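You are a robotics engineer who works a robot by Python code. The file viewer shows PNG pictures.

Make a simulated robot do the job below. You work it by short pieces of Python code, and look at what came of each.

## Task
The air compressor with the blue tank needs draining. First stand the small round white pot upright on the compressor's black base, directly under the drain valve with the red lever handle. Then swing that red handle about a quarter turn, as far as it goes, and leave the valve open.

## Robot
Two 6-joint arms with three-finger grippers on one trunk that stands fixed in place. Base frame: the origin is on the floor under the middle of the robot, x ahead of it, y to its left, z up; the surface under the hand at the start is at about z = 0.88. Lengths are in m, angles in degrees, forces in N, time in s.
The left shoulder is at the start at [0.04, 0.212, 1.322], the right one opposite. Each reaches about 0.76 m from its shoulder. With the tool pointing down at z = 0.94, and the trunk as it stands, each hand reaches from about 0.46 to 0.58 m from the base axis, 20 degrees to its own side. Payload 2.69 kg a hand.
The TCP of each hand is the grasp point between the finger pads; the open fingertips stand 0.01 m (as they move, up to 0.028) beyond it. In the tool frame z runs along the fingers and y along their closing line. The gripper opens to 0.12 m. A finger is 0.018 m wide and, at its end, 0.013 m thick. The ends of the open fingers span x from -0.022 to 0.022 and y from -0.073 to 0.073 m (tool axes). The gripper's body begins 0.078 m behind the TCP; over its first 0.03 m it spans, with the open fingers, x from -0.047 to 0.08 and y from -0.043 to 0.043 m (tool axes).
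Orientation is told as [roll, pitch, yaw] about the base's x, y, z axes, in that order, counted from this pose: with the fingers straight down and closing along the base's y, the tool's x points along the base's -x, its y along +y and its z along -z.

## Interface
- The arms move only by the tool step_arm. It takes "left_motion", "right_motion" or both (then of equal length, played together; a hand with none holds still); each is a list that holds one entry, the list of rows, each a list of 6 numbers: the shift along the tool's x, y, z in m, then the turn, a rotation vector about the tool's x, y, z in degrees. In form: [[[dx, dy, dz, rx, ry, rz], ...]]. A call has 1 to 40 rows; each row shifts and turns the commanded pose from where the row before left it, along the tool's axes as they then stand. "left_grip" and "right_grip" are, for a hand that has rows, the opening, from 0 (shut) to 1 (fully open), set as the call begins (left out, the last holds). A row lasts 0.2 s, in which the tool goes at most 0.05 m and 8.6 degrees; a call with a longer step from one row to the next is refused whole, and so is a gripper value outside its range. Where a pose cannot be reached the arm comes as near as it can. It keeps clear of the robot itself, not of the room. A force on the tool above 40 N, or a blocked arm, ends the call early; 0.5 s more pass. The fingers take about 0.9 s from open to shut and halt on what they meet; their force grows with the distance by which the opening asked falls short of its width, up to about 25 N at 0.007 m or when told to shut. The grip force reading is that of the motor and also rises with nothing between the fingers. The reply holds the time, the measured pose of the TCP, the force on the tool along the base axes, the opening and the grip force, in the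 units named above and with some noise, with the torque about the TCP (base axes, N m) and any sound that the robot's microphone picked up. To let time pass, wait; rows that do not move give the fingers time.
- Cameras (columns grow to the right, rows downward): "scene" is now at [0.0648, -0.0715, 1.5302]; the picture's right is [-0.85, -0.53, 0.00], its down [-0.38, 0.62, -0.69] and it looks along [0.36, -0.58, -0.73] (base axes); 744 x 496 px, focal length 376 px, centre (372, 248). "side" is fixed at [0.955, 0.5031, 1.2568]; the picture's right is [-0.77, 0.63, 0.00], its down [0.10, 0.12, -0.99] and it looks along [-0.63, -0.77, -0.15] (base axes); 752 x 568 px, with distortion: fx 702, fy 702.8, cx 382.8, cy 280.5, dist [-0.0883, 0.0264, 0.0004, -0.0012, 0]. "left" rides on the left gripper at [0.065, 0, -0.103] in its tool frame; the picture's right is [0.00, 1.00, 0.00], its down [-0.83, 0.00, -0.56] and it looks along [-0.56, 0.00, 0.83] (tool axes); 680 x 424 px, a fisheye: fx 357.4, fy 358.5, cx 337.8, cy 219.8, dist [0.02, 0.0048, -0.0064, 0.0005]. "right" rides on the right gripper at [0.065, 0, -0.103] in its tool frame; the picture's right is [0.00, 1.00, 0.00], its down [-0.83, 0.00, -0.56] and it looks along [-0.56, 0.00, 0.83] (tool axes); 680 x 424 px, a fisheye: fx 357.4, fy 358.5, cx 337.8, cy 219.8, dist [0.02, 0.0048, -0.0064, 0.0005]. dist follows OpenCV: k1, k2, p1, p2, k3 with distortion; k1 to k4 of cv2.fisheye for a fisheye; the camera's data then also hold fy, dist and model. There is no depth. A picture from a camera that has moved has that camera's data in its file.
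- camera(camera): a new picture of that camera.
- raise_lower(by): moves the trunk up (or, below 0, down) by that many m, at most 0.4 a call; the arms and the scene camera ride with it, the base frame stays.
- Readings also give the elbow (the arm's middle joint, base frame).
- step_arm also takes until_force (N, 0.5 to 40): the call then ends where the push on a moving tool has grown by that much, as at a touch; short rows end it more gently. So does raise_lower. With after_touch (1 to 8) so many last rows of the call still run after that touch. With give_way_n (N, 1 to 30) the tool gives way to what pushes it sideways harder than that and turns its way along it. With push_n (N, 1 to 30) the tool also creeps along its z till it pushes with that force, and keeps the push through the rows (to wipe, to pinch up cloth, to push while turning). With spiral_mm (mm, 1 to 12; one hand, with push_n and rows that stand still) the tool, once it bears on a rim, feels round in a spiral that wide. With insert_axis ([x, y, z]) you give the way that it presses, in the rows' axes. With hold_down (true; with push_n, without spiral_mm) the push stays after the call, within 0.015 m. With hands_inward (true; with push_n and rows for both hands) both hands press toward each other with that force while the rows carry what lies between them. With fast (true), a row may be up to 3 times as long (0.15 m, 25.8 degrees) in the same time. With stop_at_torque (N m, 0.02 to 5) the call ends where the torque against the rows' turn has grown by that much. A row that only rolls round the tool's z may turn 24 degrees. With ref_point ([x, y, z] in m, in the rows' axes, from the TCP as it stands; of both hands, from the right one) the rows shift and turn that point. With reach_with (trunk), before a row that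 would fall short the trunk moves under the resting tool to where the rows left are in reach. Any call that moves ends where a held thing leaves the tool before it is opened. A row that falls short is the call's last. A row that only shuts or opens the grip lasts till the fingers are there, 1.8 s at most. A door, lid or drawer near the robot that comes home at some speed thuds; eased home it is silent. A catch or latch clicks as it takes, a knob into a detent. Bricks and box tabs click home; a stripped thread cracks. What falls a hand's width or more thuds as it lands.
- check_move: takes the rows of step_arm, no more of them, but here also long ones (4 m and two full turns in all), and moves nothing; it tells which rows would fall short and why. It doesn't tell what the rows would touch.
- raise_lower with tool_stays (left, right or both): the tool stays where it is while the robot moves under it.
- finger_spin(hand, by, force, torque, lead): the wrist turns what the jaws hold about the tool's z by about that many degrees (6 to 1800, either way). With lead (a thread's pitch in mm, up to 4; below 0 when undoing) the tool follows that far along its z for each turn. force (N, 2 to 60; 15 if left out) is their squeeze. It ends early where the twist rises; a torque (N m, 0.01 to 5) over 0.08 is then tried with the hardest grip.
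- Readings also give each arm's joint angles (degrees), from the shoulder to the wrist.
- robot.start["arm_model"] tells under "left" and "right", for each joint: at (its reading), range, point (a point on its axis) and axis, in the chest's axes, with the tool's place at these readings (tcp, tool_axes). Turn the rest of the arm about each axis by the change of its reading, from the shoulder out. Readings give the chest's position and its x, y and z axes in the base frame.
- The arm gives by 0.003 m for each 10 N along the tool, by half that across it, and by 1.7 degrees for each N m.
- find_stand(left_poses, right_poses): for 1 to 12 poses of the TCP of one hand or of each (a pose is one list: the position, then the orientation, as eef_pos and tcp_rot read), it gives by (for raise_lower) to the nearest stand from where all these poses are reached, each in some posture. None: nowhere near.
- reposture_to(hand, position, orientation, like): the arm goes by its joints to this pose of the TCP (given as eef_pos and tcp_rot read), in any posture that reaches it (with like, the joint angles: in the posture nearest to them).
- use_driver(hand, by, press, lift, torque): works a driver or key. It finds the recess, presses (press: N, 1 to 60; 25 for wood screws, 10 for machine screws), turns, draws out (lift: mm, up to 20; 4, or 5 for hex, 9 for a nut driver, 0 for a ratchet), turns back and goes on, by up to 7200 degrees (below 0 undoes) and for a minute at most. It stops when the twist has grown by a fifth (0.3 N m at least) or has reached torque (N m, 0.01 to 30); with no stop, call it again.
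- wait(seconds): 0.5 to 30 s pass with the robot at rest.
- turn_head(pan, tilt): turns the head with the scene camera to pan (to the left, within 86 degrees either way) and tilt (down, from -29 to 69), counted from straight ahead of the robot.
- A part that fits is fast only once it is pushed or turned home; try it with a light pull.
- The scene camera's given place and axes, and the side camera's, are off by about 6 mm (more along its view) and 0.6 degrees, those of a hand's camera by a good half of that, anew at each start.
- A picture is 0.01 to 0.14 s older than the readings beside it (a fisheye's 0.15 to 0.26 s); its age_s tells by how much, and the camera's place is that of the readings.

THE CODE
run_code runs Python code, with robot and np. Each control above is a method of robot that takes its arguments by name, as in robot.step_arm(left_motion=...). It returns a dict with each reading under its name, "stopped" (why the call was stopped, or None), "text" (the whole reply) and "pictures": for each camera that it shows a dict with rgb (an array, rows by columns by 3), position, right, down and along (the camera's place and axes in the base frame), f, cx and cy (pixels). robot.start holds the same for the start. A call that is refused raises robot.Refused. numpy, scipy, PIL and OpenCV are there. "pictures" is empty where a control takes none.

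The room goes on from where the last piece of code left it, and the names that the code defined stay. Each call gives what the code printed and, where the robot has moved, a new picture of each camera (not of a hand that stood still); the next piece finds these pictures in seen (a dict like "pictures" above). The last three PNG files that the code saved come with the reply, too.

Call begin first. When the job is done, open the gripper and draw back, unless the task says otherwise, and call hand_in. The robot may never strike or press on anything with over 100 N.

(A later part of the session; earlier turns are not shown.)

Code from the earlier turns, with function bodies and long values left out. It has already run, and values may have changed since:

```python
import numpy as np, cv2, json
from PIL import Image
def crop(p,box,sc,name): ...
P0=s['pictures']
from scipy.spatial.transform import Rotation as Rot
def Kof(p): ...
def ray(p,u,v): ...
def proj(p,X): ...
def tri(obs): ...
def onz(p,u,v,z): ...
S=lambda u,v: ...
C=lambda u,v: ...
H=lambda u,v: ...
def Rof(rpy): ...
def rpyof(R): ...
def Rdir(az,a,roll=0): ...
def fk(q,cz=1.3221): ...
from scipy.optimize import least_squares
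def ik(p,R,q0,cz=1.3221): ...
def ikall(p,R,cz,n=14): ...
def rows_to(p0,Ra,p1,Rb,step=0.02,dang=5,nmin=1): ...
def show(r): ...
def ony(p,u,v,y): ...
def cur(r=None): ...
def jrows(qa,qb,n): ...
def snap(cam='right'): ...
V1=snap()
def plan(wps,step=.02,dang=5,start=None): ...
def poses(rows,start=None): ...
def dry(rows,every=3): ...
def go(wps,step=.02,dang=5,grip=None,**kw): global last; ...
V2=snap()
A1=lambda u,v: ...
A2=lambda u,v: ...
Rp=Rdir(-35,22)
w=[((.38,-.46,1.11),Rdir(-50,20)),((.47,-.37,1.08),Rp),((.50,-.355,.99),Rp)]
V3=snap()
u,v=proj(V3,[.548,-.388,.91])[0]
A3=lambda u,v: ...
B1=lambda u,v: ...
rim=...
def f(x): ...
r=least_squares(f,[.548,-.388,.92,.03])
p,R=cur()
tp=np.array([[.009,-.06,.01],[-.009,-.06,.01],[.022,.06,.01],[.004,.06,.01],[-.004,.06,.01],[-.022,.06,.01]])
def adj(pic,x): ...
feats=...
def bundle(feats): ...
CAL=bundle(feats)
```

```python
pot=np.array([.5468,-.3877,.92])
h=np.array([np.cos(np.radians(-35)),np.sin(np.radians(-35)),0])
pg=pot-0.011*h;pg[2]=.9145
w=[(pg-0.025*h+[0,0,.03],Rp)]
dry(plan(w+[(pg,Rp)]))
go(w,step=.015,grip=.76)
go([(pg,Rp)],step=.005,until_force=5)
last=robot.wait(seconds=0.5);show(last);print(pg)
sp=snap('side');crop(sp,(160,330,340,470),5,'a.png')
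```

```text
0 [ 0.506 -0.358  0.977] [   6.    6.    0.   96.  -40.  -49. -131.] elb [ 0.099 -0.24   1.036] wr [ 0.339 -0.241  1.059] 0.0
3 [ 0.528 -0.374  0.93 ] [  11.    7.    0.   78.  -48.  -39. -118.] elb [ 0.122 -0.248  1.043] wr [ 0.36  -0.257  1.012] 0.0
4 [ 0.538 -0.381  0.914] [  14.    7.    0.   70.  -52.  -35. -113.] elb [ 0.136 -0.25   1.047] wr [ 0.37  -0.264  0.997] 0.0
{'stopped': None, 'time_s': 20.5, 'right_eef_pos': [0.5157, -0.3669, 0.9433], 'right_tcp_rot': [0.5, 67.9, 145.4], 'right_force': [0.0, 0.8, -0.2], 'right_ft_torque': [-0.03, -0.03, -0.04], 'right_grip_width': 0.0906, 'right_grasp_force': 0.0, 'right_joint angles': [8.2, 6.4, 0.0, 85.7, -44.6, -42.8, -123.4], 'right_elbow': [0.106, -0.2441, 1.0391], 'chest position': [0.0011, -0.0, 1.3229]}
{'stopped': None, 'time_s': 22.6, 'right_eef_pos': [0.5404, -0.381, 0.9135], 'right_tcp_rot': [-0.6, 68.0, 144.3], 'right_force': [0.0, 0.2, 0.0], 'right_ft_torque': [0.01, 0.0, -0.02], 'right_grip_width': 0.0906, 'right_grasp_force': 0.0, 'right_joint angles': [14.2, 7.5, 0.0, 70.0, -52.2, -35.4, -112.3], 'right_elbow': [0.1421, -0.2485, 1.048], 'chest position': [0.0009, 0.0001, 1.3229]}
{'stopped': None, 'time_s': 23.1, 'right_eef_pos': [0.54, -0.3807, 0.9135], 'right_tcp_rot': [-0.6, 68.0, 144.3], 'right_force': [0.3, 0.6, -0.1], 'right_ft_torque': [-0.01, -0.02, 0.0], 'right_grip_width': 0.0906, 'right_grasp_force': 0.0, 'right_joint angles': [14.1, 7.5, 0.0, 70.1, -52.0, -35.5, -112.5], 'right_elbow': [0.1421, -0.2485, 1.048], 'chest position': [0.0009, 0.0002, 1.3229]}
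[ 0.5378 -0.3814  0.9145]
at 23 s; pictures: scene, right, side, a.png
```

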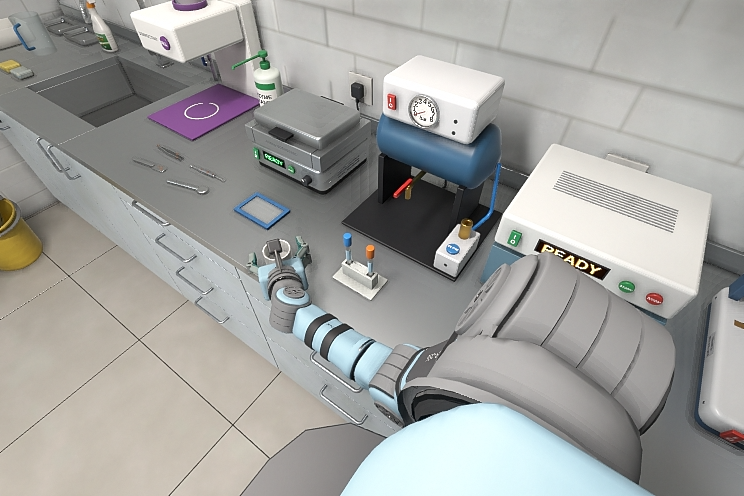

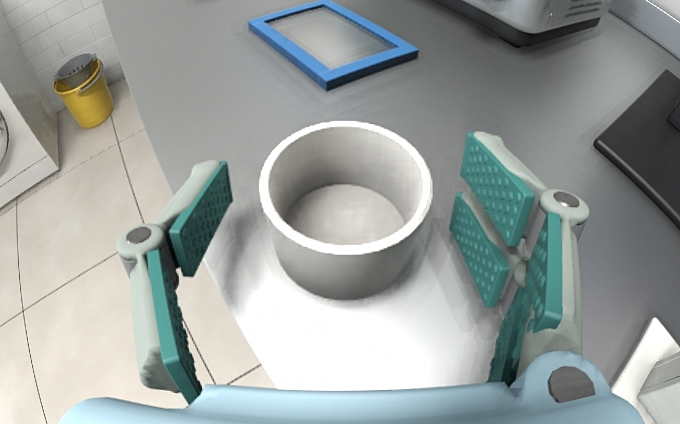

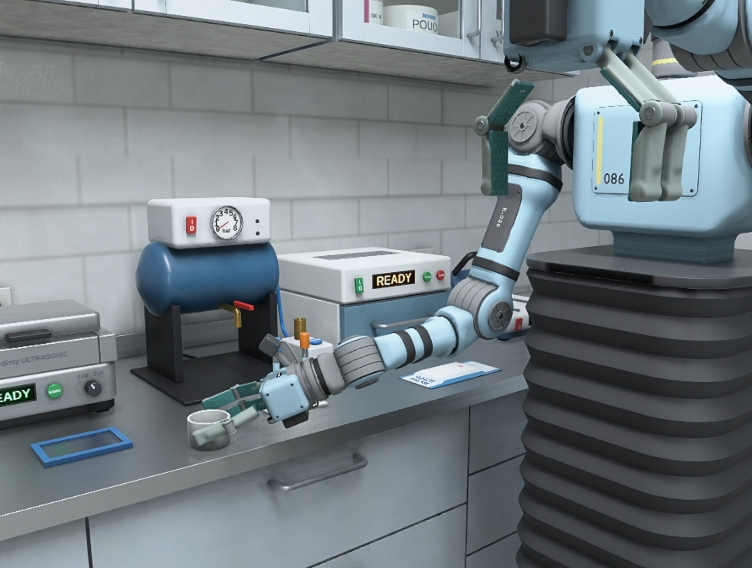

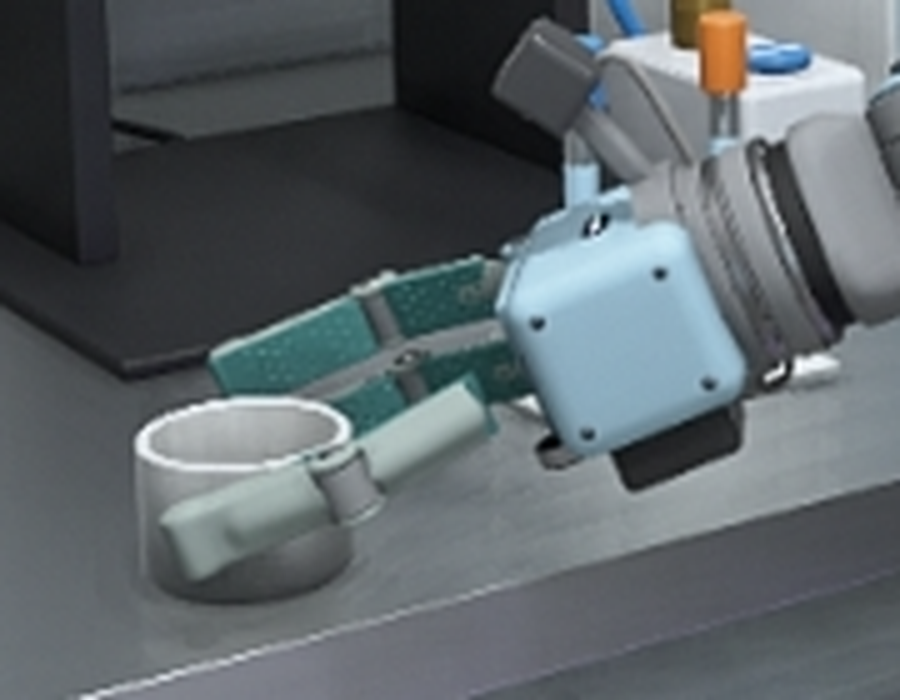

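```python
Z=[0.]*6
last=robot.step_arm(right_motion=[[Z]*2],right_grip=.54);show(last)
last=robot.step_arm(right_motion=[[Z]*4],right_grip=.44);show(last)
V4=snap();Image.fromarray(V4['rgb']).save('b.png')
pG,RG=cur()
if last['right_grasp_force']>5 and .052<last['right_grip_width']<.064:
    go([(pG+[0,0,.04],RG)],step=.008)
    last=robot.wait(seconds=0.5);show(last)
sp=snap('side');crop(sp,(160,310,340,470),5,'a.png')
```

```text
{'stopped': None, 'time_s': 23.8, 'right_eef_pos': [0.5403, -0.3808, 0.9133], 'right_tcp_rot': [-0.6, 68.0, 144.3], 'right_force': [0.0, -0.4, 0.2], 'right_ft_torque': [-0.01, 0.04, 0.01], 'right_grip_width': 0.0648, 'right_grasp_force': 0.1, 'right_joint angles': [14.2, 7.5, 0.0, 70.0, -52.0, -35.5, -112.4], 'right_elbow': [0.1421, -0.2485, 1.048], 'chest position': [0.0009, 0.0002, 1.3229]}
{'stopped': None, 'time_s': 25.0, 'right_eef_pos': [0.5401, -0.3834, 0.9146], 'right_tcp_rot': [-0.5, 67.9, 144.3], 'right_force': [0.0, -0.1, -0.9], 'right_ft_torque': [0.02, 0.03, 0.0], 'right_grip_width': 0.0595, 'right_grasp_force': 19.5, 'right_joint angles': [14.1, 7.6, 0.0, 70.2, -51.7, -35.5, -112.7], 'right_elbow': [0.1377, -0.2514, 1.0476], 'chest position': [0.0009, 0.0002, 1.3229]}
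{'stopped': None, 'time_s': 26.6, 'right_eef_pos': [0.5407, -0.382, 0.9552], 'right_tcp_rot': [-0.5, 67.9, 144.3], 'right_force': [0.7, -0.4, 0.1], 'right_ft_torque': [0.02, 0.02, -0.03], 'right_grip_width': 0.0595, 'right_grasp_force': 19.2, 'right_joint angles': [13.0, 8.5, 0.0, 81.5, -41.5, -42.5, -124.5], 'right_elbow': [0.1332, -0.2537, 1.0445], 'chest position': [0.0009, 0.0002, 1.3229]}
{'stopped': None, 'time_s': 27.1, 'right_eef_pos': [0.5406, -0.3821, 0.9548], 'right_tcp_rot': [-0.6, 67.9, 144.3], 'right_force': [-0.1, -0.1, -0.6], 'right_ft_torque': [-0.03, 0.01, 0.03], 'right_grip_width': 0.0595, 'right_grasp_force': 19.4, 'right_joint angles': [12.9, 8.5, 0.0, 81.4, -41.6, -42.4, -124.4], 'right_elbow': [0.1332, -0.2537, 1.0445], 'chest position': [0.001, 0.0001, 1.3229]}
at 27 s; pictures: scene, right, side, b.png, a.png
```

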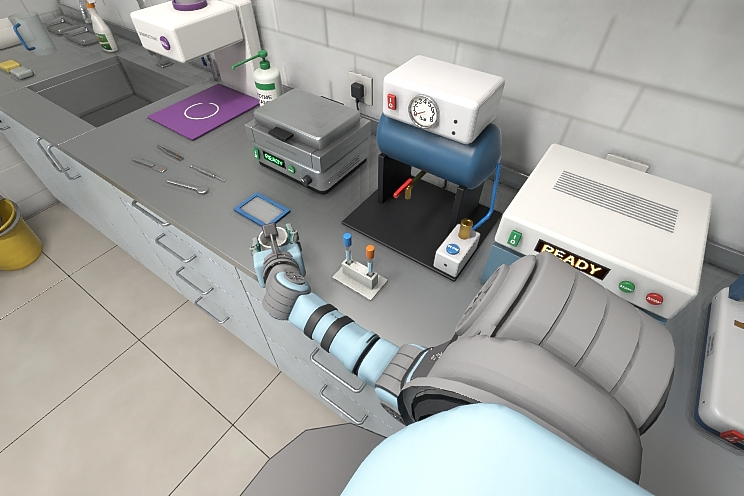

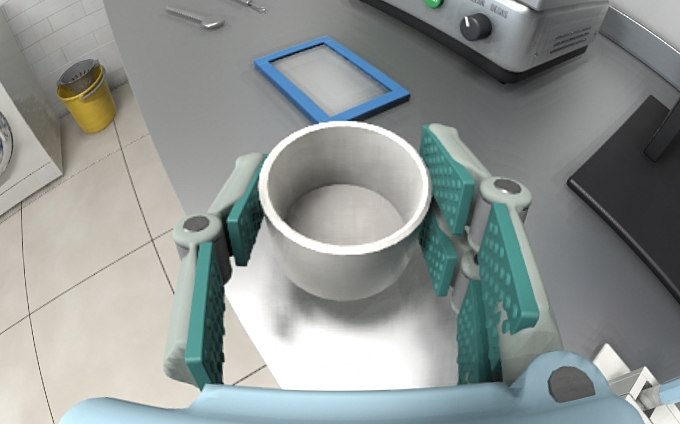

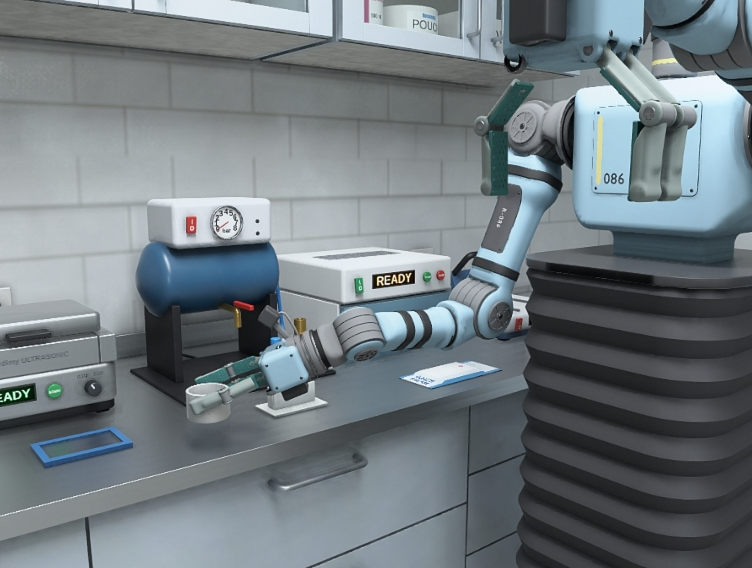

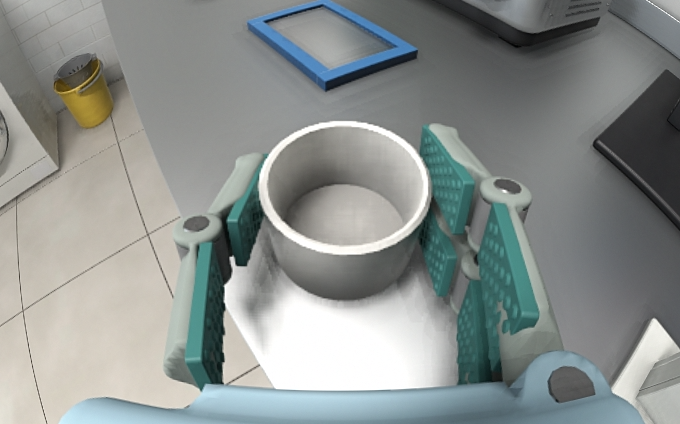

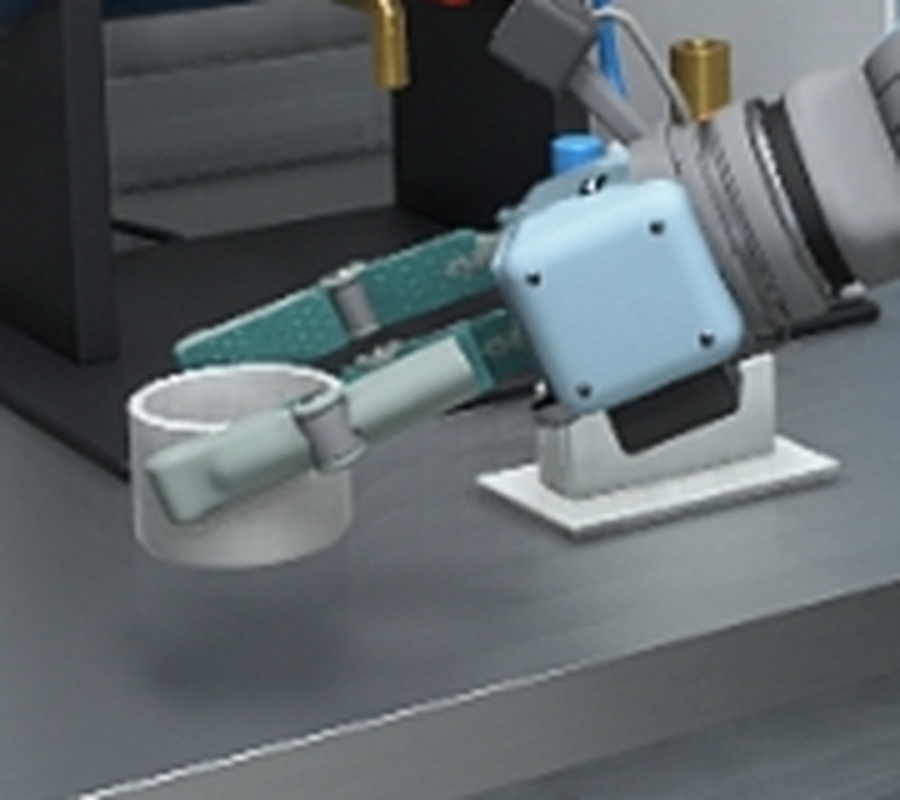

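```python
def boxpts(lo_,hi_,d=.004):
    g=np.meshgrid(*[np.linspace(a,b,max(2,int((b-a)/d)+1)) for a,b in zip(lo_,hi_)],indexing='ij');P=np.stack(g,-1).reshape(-1,3)
    m=np.zeros(len(P),bool)
    for k in range(3): m|=np.isclose(P[:,k],lo_[k])|np.isclose(P[:,k],hi_[k])
    return P[m]
def cylpts(c,r,z0,z1,d=.004):
    a=np.linspace(0,2*np.pi,max(8,int(2*np.pi*r/d)),endpoint=False)
    return np.array([[c[0]+r*np.cos(t),c[1]+r*np.sin(t),z] for t in a for z in np.linspace(z0,z1,max(2,int((z1-z0)/d)+1))])
# tank fit from silhouettes
sil=[(V2,350,109),(V2,400,125),(V2,300,90),(V1,440,115),(V1,500,141),S(300,530),S(400,517),H(243,450),H(280,590),H(205,330),C(700,240),C(800,275)]
def ft(x):
    o=[]
    for pic,u,v in sil:
        k={'fisheye':0,'radial':1,None:2}[pic.get('model')];a,d=ray(adj(pic,CAL[k]),u,v);d2=d[1:]/np.linalg.norm(d[1:]);w=x[:2]-a[1:]
        o.append(abs(d2[0]*w[1]-d2[1]*w[0])-x[2])
    return o
r=least_squares(ft,[-.73,1.085,.07]);print('tank',r.x,np.round(r.fun,4));TK=r.x
tank=cylpts((TK[0],TK[1]),TK[2],.23,.51)[:,[2,0,1]]
OB={'tubes':np.r_[cylpts((.398,-.451),.008,.9,1.002),cylpts((.343,-.451),.008,.9,1.002)],
'rack':np.r_[boxpts((.33,-.463,.88),(.411,-.439,.922)),boxpts((.32,-.483,.88),(.421,-.42,.885))],
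'blow':np.r_[boxpts((.205,-.667,.887),(.256,-.566,.946)),cylpts((.231,-.643),.01,.94,.981)],
'handle':boxpts((.366,-.641,1.021),(.374,-.576,1.033),.002),
'spout':np.r_[cylpts((.37,-.6315),.006,.984,1.02),boxpts((.364,-.72,1.008),(.376,-.63,1.02))],
'tank':tank,'ctl':boxpts((.28,-.79,1.135),(.46,-.66,1.21)),
'legs':np.r_[boxpts((.461,-.79,.887),(.476,-.668,1.04)),boxpts((.262,-.79,.887),(.277,-.668,1.04))],
'ready':boxpts((-.14,-.9,.88),(.165,-.59,1.08),.01)}
from scipy.spatial import cKDTree
KT={k:cKDTree(v) for k,v in OB.items()}
def gripper(w,held=None):
    cam=boxpts((-.015,-.015,-.028),(.015,.015,.002))@Rot.from_euler('y',-34,degrees=True).as_matrix().T+[.065,0,-.103]
    G={'fing':np.r_[boxpts((-.022,w/2,-.03),(.022,w/2+.014,.028)),boxpts((-.009,-w/2-.014,-.03),(.009,-w/2,.028))],
    'knuck':np.r_[boxpts((-.025,w/2,-.04),(.025,w/2+.021,-.018)),boxpts((-.012,-w/2-.021,-.04),(.012,-w/2,-.018)),boxpts((-.022,-.04,-.08),(.022,.04,-.06))],
    'body':np.r_[boxpts((-.031,-.044,-.14),(.031,.044,-.078)),boxpts((-.047,-.022,-.135),(-.03,.022,-.085))],
    'cam':np.r_[cam,boxpts((.03,-.006,-.135),(.065,.006,-.115))],'wrist':np.r_[cylpts((0,0),.04,-.19,-.14),cylpts((0,0),.055,-.26,-.19)]}
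    if held is not None: G['pot']=held
    return G
def clear(ps,G,skip=()):
    best={}
    for i,(p,R) in enumerate(ps):
        for g,P in G.items():
            W=P@R.T+p
            for k,T in KT.items():
                if k in skip: continue
                d=T.query(W,distance_upper_bound=.05)[0].min()
                if d<best.get(k,(.05,))[0]: best[k]=(round(float(d),3),g,i)
            if W[:,2].min()<best.get('zmin',(9,))[0]: best['zmin']=(round(float(W[:,2].min()),3),g,i)
    return best
pG=np.array([.5402,-.3818,.914])
held=(cylpts(pot[:2],.03,.88,.92)-pG)@RG
potT=RG.T@(pot-pG);print(potT)
def Raz(az): return Rot.from_euler('z',az+35.5,degrees=True).as_matrix()@RG
tgt=np.array([.370,-.6315,.927])
for az in(-50,-53,-56,-59,-62,-65):
    R=Raz(az);hh=np.array([np.cos(np.radians(az)),np.sin(np.radians(az)),0]);pp=tgt-R@potT
    ps=[(pp-hh*s_+[0,0,z],R) for s_,z in[(0,0),(0,.01),(.03,.015),(.06,.025),(.09,.04),(.12,.06),(.12,.1),(.12,.15)]]
    print(az,clear(ps,gripper(.06,held)));print('    open',clear(ps[:6],gripper(.078)))
```

```text
tank [-0.7429  1.0699  0.0704] [ 0.0022  0.0007 -0.0004 -0.0002  0.0004 -0.0001 -0.0002  0.0022 -0.001
 -0.     -0.0014 -0.0022]
[0.0089 0.001  0.0059]
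-50 {'spout': (0.036, 'knuck', 1), 'zmin': (0.887, 'pot', 0), 'blow': (0.002, 'knuck', 4), 'legs': (0.044, 'knuck', 0), 'tubes': (0.036, 'knuck', 5), 'rack': (0.041, 'body', 0), 'handle': (0.027, 'cam', 0)}
    open {'blow': (0.001, 'knuck', 3), 'legs': (0.035, 'knuck', 0), 'zmin': (0.89, 'fing', 0), 'spout': (0.042, 'knuck', 1), 'tubes': (0.027, 'knuck', 5), 'rack': (0.041, 'body', 0), 'handle': (0.027, 'cam', 0)}
-53 {'spout': (0.036, 'knuck', 1), 'zmin': (0.887, 'pot', 0), 'blow': (0.004, 'knuck', 4), 'legs': (0.046, 'knuck', 0), 'tubes': (0.027, 'knuck', 5), 'rack': (0.035, 'body', 0), 'handle': (0.025, 'cam', 1)}
    open {'blow': (0.001, 'knuck', 3), 'legs': (0.037, 'knuck', 0), 'zmin': (0.89, 'fing', 0), 'spout': (0.042, 'knuck', 1), 'tubes': (0.018, 'knuck', 5), 'rack': (0.035, 'body', 0), 'handle': (0.025, 'cam', 1)}
-56 {'spout': (0.036, 'knuck', 1), 'zmin': (0.887, 'pot', 0), 'blow': (0.008, 'knuck', 3), 'legs': (0.047, 'knuck', 0), 'tubes': (0.019, 'knuck', 5), 'rack': (0.031, 'body', 0), 'handle': (0.022, 'cam', 0)}
    open {'blow': (0.001, 'knuck', 3), 'legs': (0.038, 'knuck', 0), 'zmin': (0.89, 'fing', 0), 'spout': (0.042, 'knuck', 1), 'tubes': (0.01, 'knuck', 5), 'rack': (0.031, 'body', 0), 'handle': (0.022, 'cam', 0)}
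-59 {'spout': (0.036, 'knuck', 1), 'zmin': (0.887, 'pot', 0), 'blow': (0.014, 'knuck', 3), 'legs': (0.048, 'knuck', 0), 'tubes': (0.01, 'knuck', 5), 'rack': (0.029, 'body', 3), 'handle': (0.019, 'cam', 0)}
    open {'blow': (0.005, 'knuck', 3), 'legs': (0.039, 'knuck', 0), 'zmin': (0.89, 'fing', 0), 'spout': (0.042, 'knuck', 1), 'tubes': (0.001, 'knuck', 5), 'rack': (0.029, 'body', 3), 'handle': (0.019, 'cam', 0)}
-62 {'spout': (0.036, 'knuck', 1), 'zmin': (0.887, 'pot', 0), 'blow': (0.02, 'knuck', 3), 'legs': (0.049, 'knuck', 0), 'tubes': (0.002, 'knuck', 5), 'rack': (0.025, 'body', 3), 'handle': (0.017, 'cam', 0)}
    open {'blow': (0.011, 'knuck', 3), 'legs': (0.04, 'knuck', 0), 'zmin': (0.89, 'fing', 0), 'spout': (0.042, 'knuck', 1), 'tubes': (0.001, 'knuck', 5), 'rack': (0.025, 'body', 3), 'handle': (0.017, 'cam', 0)}
-65 {'spout': (0.036, 'knuck', 1), 'zmin': (0.887, 'pot', 0), 'blow': (0.026, 'knuck', 3), 'tubes': (0.0, 'body', 3), 'rack': (0.018, 'body', 3), 'handle': (0.015, 'cam', 0)}
    open {'blow': (0.017, 'knuck', 3), 'legs': (0.042, 'knuck', 1), 'zmin': (0.89, 'fing', 0), 'spout': (0.043, 'knuck', 1), 'tubes': (0.0, 'body', 3), 'rack': (0.018, 'body', 3), 'handle': (0.015, 'cam', 0)}
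at 27 s; pictures: none, as the robot has not moved
```

```python
from scipy import ndimage
import heapq
# distance field
org=np.array([.05,-.85,.87]);dd=.002;shp=(290,320,200)
occ=np.ones(shp,bool)
for k,P in OB.items():
    I=np.round((P-org)/dd).astype(int);m=((I>=0)&(I<shp)).all(1);occ[tuple(I[m].T)]=False
DF=(ndimage.distance_transform_edt(occ)*dd).astype(np.float32)
def mind(P,p,R):
    I=np.clip(np.round((P@R.T+p-org)/dd).astype(int),0,np.array(shp)-1);return DF[I[:,0],I[:,1],I[:,2]].min()
def search(P,a=22,azs=(-44,-48,-52,-56,-60),ztop=1.07,Rf=None):
    Rs=[Raz(az) for az in azs];PR=[P@R.T for R in Rs];g=.008
    cache={}
    def c(n):
        if n not in cache:
            p=tgt+np.array(n[:3])*g-Rs[n[3]]@potT
            I=np.clip(np.round((PR[n[3]]+p-org)/dd).astype(int),0,np.array(shp)-1);cache[n]=DF[I[:,0],I[:,1],I[:,2]].min()
        return cache[n]
    pq=[(0,(0,0,0,k),None) for k in range(len(azs))];par={}
    while pq:
        cost,n,pa=heapq.heappop(pq)
        if n in par: continue
        par[n]=pa
        if tgt[2]+n[2]*g>=ztop: break
        for d in[(i,j,k,l) for i in(-1,0,1) for j in(-1,0,1) for k in(0,1) for l in(-1,0,1)]:
            m=tuple(a_+b for a_,b in zip(n,d))
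            if m in par or not(-14<=m[0]<=3 and -2<=m[1]<=18 and 0<=m[3]<len(azs)): continue
            cl=c(m)
            if cl<.008: continue
            heapq.heappush(pq,(cost+np.linalg.norm(np.array(d)*[1,1,1,.7])*(1+(.022/cl)**8),m,n))
    path=[]
    while n is not None: path.append(n);n=par[n]
    for n in path: print((tgt+np.array(n[:3])*g).round(3),azs[n[3]],round(float(c(n)),3))
Pall=np.concatenate(list(gripper(.06,held).values()))[::3]
search(Pall)
```

```text
[ 0.306 -0.559  1.071] -48 0.032
[ 0.306 -0.559  1.063] -48 0.032
[ 0.306 -0.559  1.055] -48 0.032
[ 0.306 -0.559  1.047] -48 0.032
[ 0.306 -0.559  1.039] -48 0.032
[ 0.306 -0.559  1.031] -48 0.032
[ 0.306 -0.559  1.023] -48 0.032
[ 0.306 -0.559  1.015] -48 0.033
[ 0.314 -0.559  1.007] -48 0.027
[ 0.322 -0.559  0.999] -48 0.026
[ 0.33  -0.567  0.991] -48 0.026
[ 0.338 -0.575  0.983] -48 0.024
[ 0.346 -0.575  0.975] -48 0.024
[ 0.354 -0.583  0.967] -48 0.021
[ 0.354 -0.591  0.959] -52 0.022
[ 0.362 -0.599  0.959] -52 0.02
[ 0.37  -0.607  0.951] -52 0.022
[ 0.378 -0.615  0.943] -52 0.021
[ 0.37  -0.624  0.935] -56 0.019
[ 0.37  -0.632  0.927] -56 0.014
at 27 s; pictures: none, as the robot has not moved
```

```python
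G6=gripper(.06,held)
def W(x,y,z,az):
    R=Raz(az);return (np.array([x,y,z])-R@potT,R)
for az in(-52,-54,-56,-58,-60,-62): print(az,clear([W(.37,-.6315,.927,az)],G6))
p0,Ra=cur()
w=[(p0+[-.005,0,.11],RG),W(.44,-.45,1.085,-42),W(.35,-.505,1.085,-48),W(.31,-.555,1.06,-48)]
rows=plan(w,.015);print(len(rows));dry(rows);print(clear(poses(rows),G6))
```

```text
-52 {'spout': (0.043, 'knuck', 0), 'zmin': (0.887, 'pot', 0), 'blow': (0.006, 'body', 0), 'legs': (0.046, 'knuck', 0), 'tubes': (0.034, 'wrist', 0), 'rack': (0.037, 'body', 0), 'handle': (0.025, 'cam', 0)}
-54 {'spout': (0.043, 'knuck', 0), 'zmin': (0.887, 'pot', 0), 'blow': (0.01, 'body', 0), 'legs': (0.047, 'knuck', 0), 'tubes': (0.028, 'wrist', 0), 'rack': (0.034, 'body', 0), 'handle': (0.024, 'cam', 0)}
-56 {'spout': (0.043, 'knuck', 0), 'zmin': (0.887, 'pot', 0), 'blow': (0.014, 'body', 0), 'legs': (0.047, 'knuck', 0), 'tubes': (0.022, 'wrist', 0), 'rack': (0.031, 'body', 0), 'handle': (0.022, 'cam', 0)}
-58 {'spout': (0.043, 'knuck', 0), 'zmin': (0.887, 'pot', 0), 'blow': (0.018, 'body', 0), 'legs': (0.048, 'knuck', 0), 'tubes': (0.015, 'wrist', 0), 'rack': (0.029, 'body', 0), 'handle': (0.02, 'cam', 0)}
-60 {'spout': (0.043, 'knuck', 0), 'zmin': (0.887, 'pot', 0), 'blow': (0.022, 'body', 0), 'legs': (0.049, 'knuck', 0), 'tubes': (0.01, 'wrist', 0), 'rack': (0.028, 'body', 0), 'handle': (0.019, 'cam', 0)}
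-62 {'spout': (0.043, 'knuck', 0), 'zmin': (0.887, 'pot', 0), 'blow': (0.026, 'body', 0), 'legs': (0.049, 'knuck', 0), 'tubes': (0.004, 'wrist', 0), 'rack': (0.027, 'body', 0), 'handle': (0.017, 'cam', 0)}
28
0 [ 0.54  -0.382  0.969] [  13.    9.    0.   84.  -39.  -45. -127.] elb [ 0.133 -0.257  1.047] wr [ 0.373 -0.265  1.051] 0.0
3 [ 0.538 -0.382  1.01 ] [  14.   10.    0.   93.  -33.  -52. -135.] elb [ 0.135 -0.262  1.049] wr [ 0.371 -0.265  1.093] 0.0
6 [ 0.536 -0.382  1.051] [  16.   11.    0.  101.  -29.  -60. -141.] elb [ 0.143 -0.268  1.053] wr [ 0.369 -0.265  1.134] 0.0
9 [ 0.51  -0.397  1.068] [  13.   15.    0.  109.  -26.  -66. -141.] elb [ 0.128 -0.288  1.053] wr [ 0.347 -0.275  1.151] 0.0
12 [ 0.472 -0.42   1.074] [   7.   22.    0.  116.  -23.  -72. -136.] elb [ 0.098 -0.321  1.056] wr [ 0.314 -0.291  1.157] 0.0
15 [ 0.434 -0.443  1.079] [  -0.   31.    0.  123.  -20.  -76. -128.] elb [ 0.066 -0.362  1.071] wr [ 0.282 -0.308  1.162] 0.0
18 [ 0.396 -0.467  1.079] [  -9.   42.    0.  128.  -18.  -80. -115.] elb [ 0.032 -0.407  1.102] wr [ 0.25  -0.324  1.162] 0.0
21 [ 0.358 -0.49   1.079] [-21.  56.   0. 132. -16. -83. -98.] elb [ 0.007 -0.456  1.161] wr [ 0.218 -0.341  1.162] 0.0
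24 [ 0.329 -0.518  1.069] [-40.  78.   0. 131. -15. -83. -68.] elb [ 0.021 -0.499  1.258] wr [ 0.191 -0.367  1.152] 0.0
25 [ 0.321 -0.528  1.064] [-51.  90.   0. 129. -14. -85. -52.] elb [ 0.057 -0.505  1.302] wr [ 0.185 -0.375  1.145] 1.7
26 [ 0.313 -0.538  1.059] [-53.  90.   0. 128. -16. -85. -50.] elb [ 0.056 -0.505  1.301] wr [ 0.179 -0.381  1.136] 5.5
27 [ 0.305 -0.548  1.054] [-56.  90.   0. 126. -18. -84. -47.] elb [ 0.055 -0.505  1.3  ] wr [ 0.173 -0.388  1.127] 9.0
{'zmin': (0.935, 'pot', 0), 'tubes': (0.043, 'pot', 15), 'handle': (0.027, 'pot', 25)}
at 27 s; pictures: none, as the robot has not moved
```

```python
last=robot.raise_lower(by=0.04);show(last)
p0,Ra=cur()
w1=[(np.array([.533,-.382,1.065]),RG),W(.44,-.45,1.08,-42),W(.35,-.505,1.08,-48),W(.315,-.535,1.06,-48),W(.312,-.553,1.02,-48)]
w2=[W(.322,-.559,.999,-48),W(.342,-.575,.979,-48),W(.356,-.591,.961,-51),W(.372,-.611,.949,-53),W(.371,-.6315,.939,-56.5)]
rows=plan(w1+w2,.015);print(len(rows));dry(rows);print(clear(poses(rows),G6))
print(robot.check_move(right_motion=[rows])['text'])
```

```text
{'stopped': None, 'time_s': 28.2, 'right_eef_pos': [0.5401, -0.3812, 0.9946], 'right_tcp_rot': [-0.5, 67.8, 144.4], 'right_force': [-0.3, 0.1, 0.2], 'right_ft_torque': [0.01, 0.0, -0.02], 'right_grip_width': 0.0595, 'right_grasp_force': 19.7, 'right_joint angles': [12.9, 8.5, 0.0, 82.1, -41.1, -42.9, -125.0], 'right_elbow': [0.1295, -0.2563, 1.0824], 'chest position': [0.0005, -0.0008, 1.3602]}
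38
0 [ 0.539 -0.381  1.009] [  13.    9.    0.   85.  -39.  -45. -128.] elb [ 0.132 -0.257  1.084] wr [ 0.372 -0.264  1.092] 0.0
3 [ 0.534 -0.382  1.051] [  13.   10.    0.   95.  -32.  -54. -136.] elb [ 0.132 -0.263  1.086] wr [ 0.367 -0.264  1.134] 0.0
6 [ 0.508 -0.397  1.067] [  10.   14.    0.  103.  -29.  -59. -136.] elb [ 0.114 -0.282  1.084] wr [ 0.345 -0.275  1.15 ] 0.0
9 [ 0.471 -0.42   1.071] [   3.   20.    0.  110.  -27.  -63. -131.] elb [ 0.083 -0.31   1.086] wr [ 0.313 -0.291  1.154] 0.0
12 [ 0.434 -0.443  1.074] [  -3.   27.    0.  116.  -26.  -68. -125.] elb [ 0.052 -0.344  1.097] wr [ 0.282 -0.308  1.157] 0.0
15 [ 0.396 -0.467  1.074] [ -11.   35.    0.  121.  -24.  -71. -115.] elb [ 0.019 -0.382  1.12 ] wr [ 0.25  -0.324  1.157] 0.0
18 [ 0.358 -0.49   1.074] [ -21.   46.    0.  125.  -23.  -74. -101.] elb [-0.008 -0.422  1.159] wr [ 0.218 -0.341  1.157] 0.0
21 [ 0.327 -0.513  1.064] [-32.  56.   0. 124. -24. -73. -86.] elb [-0.024 -0.454  1.205] wr [ 0.19  -0.362  1.147] 0.0
24 [ 0.309 -0.534  1.041] [-38.  58.   0. 119. -28. -68. -77.] elb [-0.034 -0.461  1.221] wr [ 0.171 -0.383  1.124] 0.0
27 [ 0.312 -0.549  1.004] [-33.  50.   0. 109. -33. -58. -79.] elb [-0.04  -0.437  1.187] wr [ 0.174 -0.398  1.086] 0.0
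30 [ 0.33  -0.562  0.98 ] [-26.  45.   0.  99. -35. -51. -82.] elb [-0.027 -0.418  1.161] wr [ 0.193 -0.411  1.063] 0.0
33 [ 0.351 -0.584  0.955] [-16.  39.   0.  86. -37. -45. -85.] elb [ 0.004 -0.398  1.135] wr [ 0.222 -0.426  1.038] 0.0
36 [ 0.367 -0.614  0.938] [ -7.  37.   0.  72. -40. -40. -84.] elb [ 0.04  -0.388  1.124] wr [ 0.248 -0.447  1.021] 0.0
37 [ 0.367 -0.624  0.933] [ -4.  36.   0.  68. -41. -39. -82.] elb [ 0.049 -0.386  1.123] wr [ 0.253 -0.454  1.016] 0.0
{'zmin': (0.899, 'pot', 37), 'tubes': (0.021, 'wrist', 37), 'handle': (0.021, 'cam', 37), 'blow': (0.016, 'body', 37), 'spout': (0.022, 'pot', 32), 'rack': (0.04, 'body', 35), 'legs': (0.048, 'knuck', 37)}
every row is in reach
at 28 s; pictures: scene, right, left, side
```

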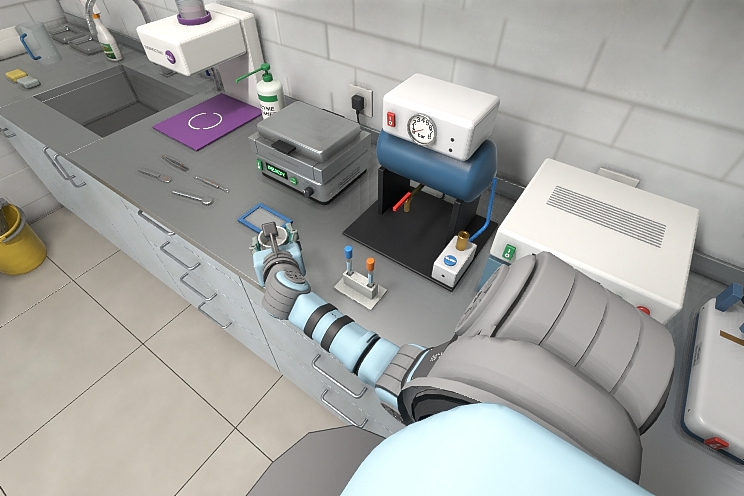

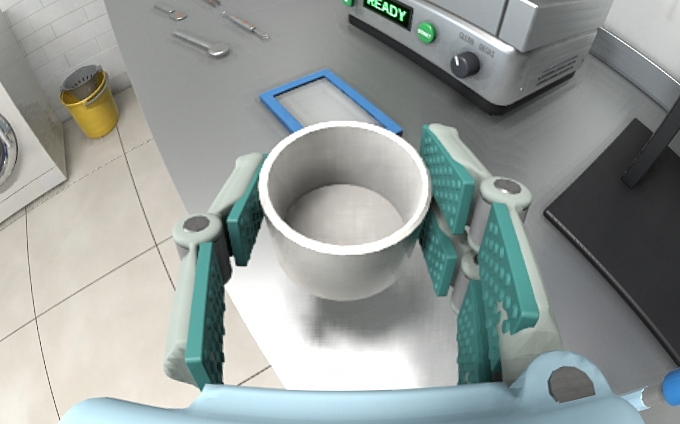

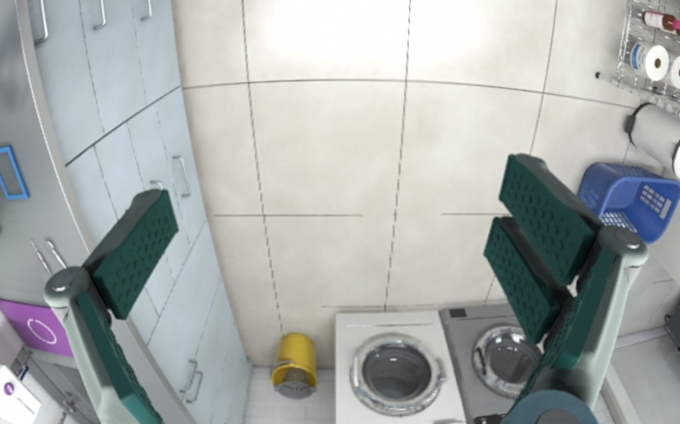

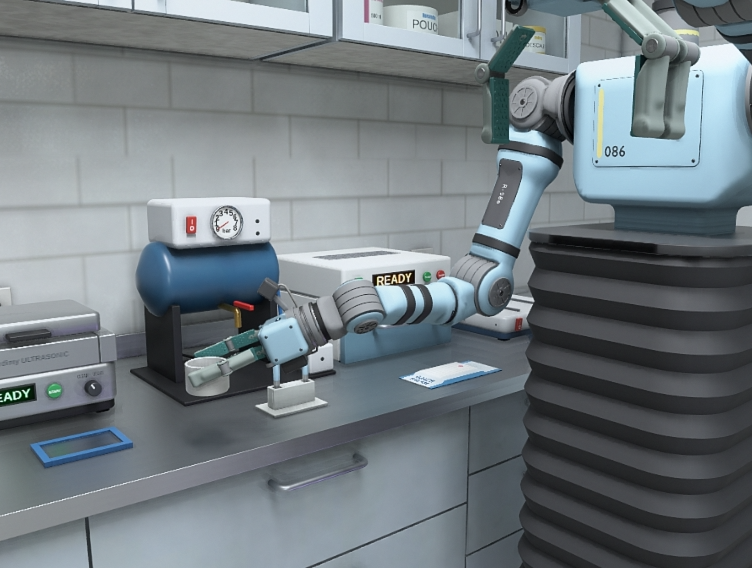

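```python
go(w1,step=.015)
last=robot.wait(seconds=0.5);show(last);print(w1[-1][0],rpyof(w1[-1][1]))
V5=snap();sp=snap('side');crop(sp,(190,230,430,430),4,'a.png')
```

```text
{'stopped': None, 'time_s': 34.1, 'right_eef_pos': [0.3085, -0.5487, 1.0125], 'right_tcp_rot': [-1.0, 67.8, 131.6], 'right_force': [0.7, -0.6, -0.3], 'right_ft_torque': [0.03, -0.03, 0.01], 'right_grip_width': 0.0595, 'right_grasp_force': 18.7, 'right_joint angles': [-36.0, 53.6, 0.0, 111.6, -31.6, -60.7, -76.3], 'right_elbow': [-0.0405, -0.446, 1.2009], 'chest position': [0.0, -0.0013, 1.3601]}
{'stopped': None, 'time_s': 34.6, 'right_eef_pos': [0.3086, -0.5485, 1.0127], 'right_tcp_rot': [-1.0, 67.8, 131.7], 'right_force': [0.0, 0.1, 0.1], 'right_ft_torque': [-0.04, 0.01, 0.0], 'right_grip_width': 0.0595, 'right_grasp_force': 19.4, 'right_joint angles': [-36.1, 53.7, 0.0, 111.7, -31.6, -60.7, -76.3], 'right_elbow': [-0.0405, -0.446, 1.2009], 'chest position': [0.0, -0.0011, 1.3601]}
[ 0.3068 -0.5458  1.014 ] [ -0.5  67.9 131.8]
at 35 s; pictures: scene, right, side, a.png
```

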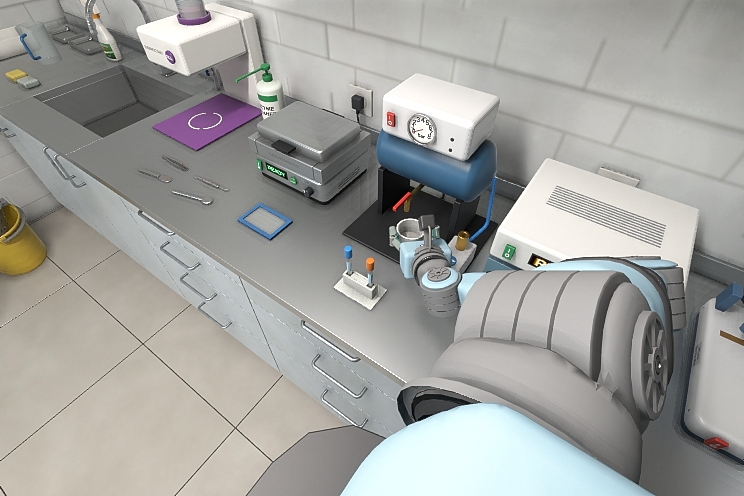

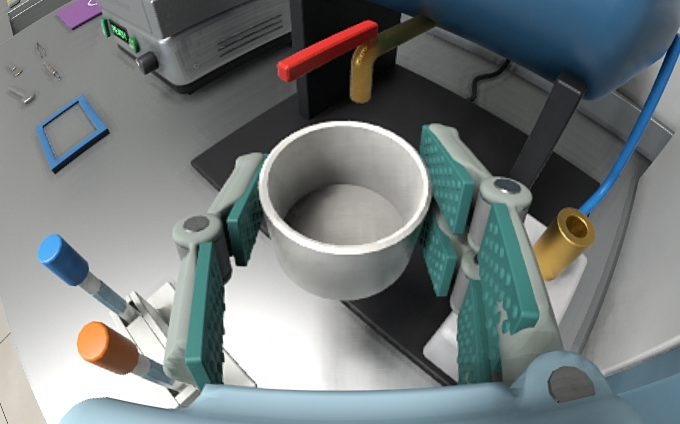

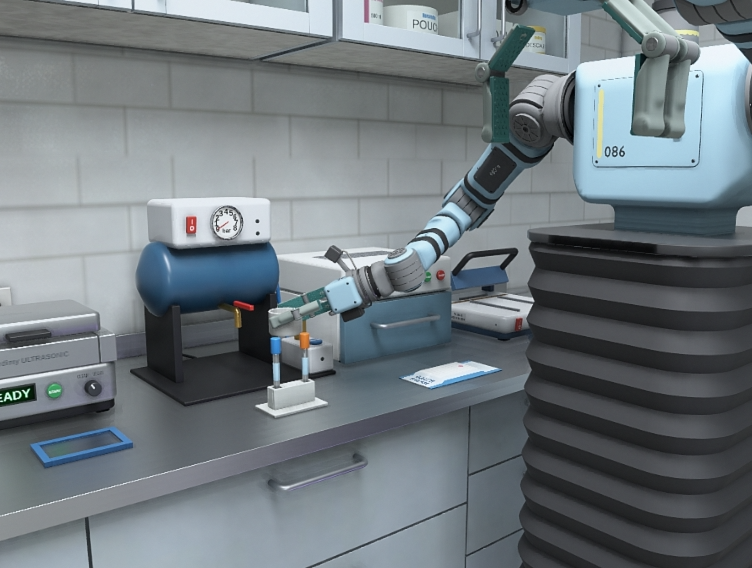

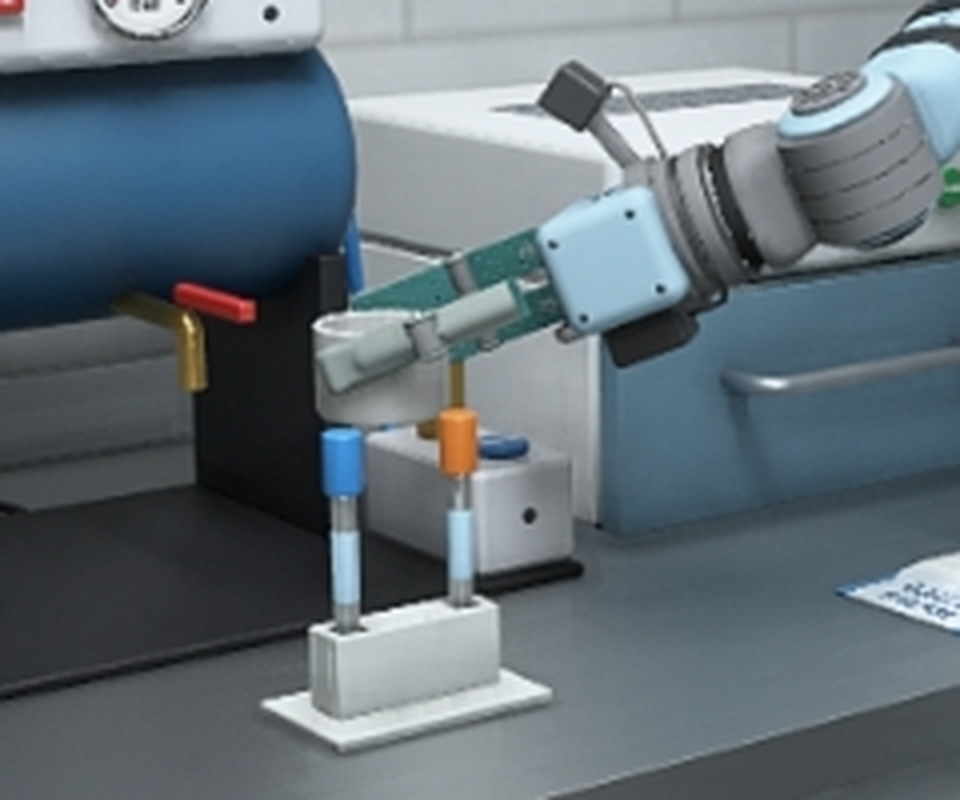

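```python
print(proj(adj(V5,CAL[0]),np.array([[.37,-.6315,.9854],[.3699,-.5772,1.0279],[.343,-.4511,1.0012],[.398,-.4511,1.0007],[.2307,-.6428,.9799]])))
crop(V5,(260,0,460,130),5,'b.png')
go(w2[:4],step=.008,until_force=4)
last=robot.wait(seconds=0.5);show(last);print(w2[3][0],rpyof(w2[3][1]))
V6=snap();sp=snap('side');crop(sp,(190,250,410,430),4,'a.png');sc=snap('scene');crop(sc,(320,160,490,330),5,'c.png')
```

```text
[[359.7991  95.0676]
 [282.5982  70.8958]
 [ 90.3765 336.4251]
 [ 49.1828 245.7926]
 [575.4953 221.3526]]
{'stopped': None, 'time_s': 39.5, 'right_eef_pos': [0.3665, -0.6032, 0.9441], 'right_tcp_rot': [-0.5, 68.0, 126.8], 'right_force': [-0.1, 0.1, -0.1], 'right_ft_torque': [0.0, -0.01, 0.01], 'right_grip_width': 0.0595, 'right_grasp_force': 19.4, 'right_joint angles': [-9.7, 37.8, 0.0, 77.0, -38.9, -41.2, -84.4], 'right_elbow': [0.0274, -0.3929, 1.1289], 'chest position': [0.0002, -0.0011, 1.3601]}
{'stopped': None, 'time_s': 40.0, 'right_eef_pos': [0.3664, -0.603, 0.9442], 'right_tcp_rot': [-0.6, 68.0, 126.8], 'right_force': [0.3, 0.0, -0.1], 'right_ft_torque': [0.0, 0.02, 0.01], 'right_grip_width': 0.0595, 'right_grasp_force': 19.7, 'right_joint angles': [-9.7, 37.8, 0.0, 77.1, -38.9, -41.2, -84.4], 'right_elbow': [0.0274, -0.3929, 1.1289], 'chest position': [0.0, -0.001, 1.3601]}
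[ 0.3675 -0.6034  0.943 ] [ -0.5  67.9 126.8]
at 40 s; pictures: scene, right, side, b.png, a.png, c.png
```

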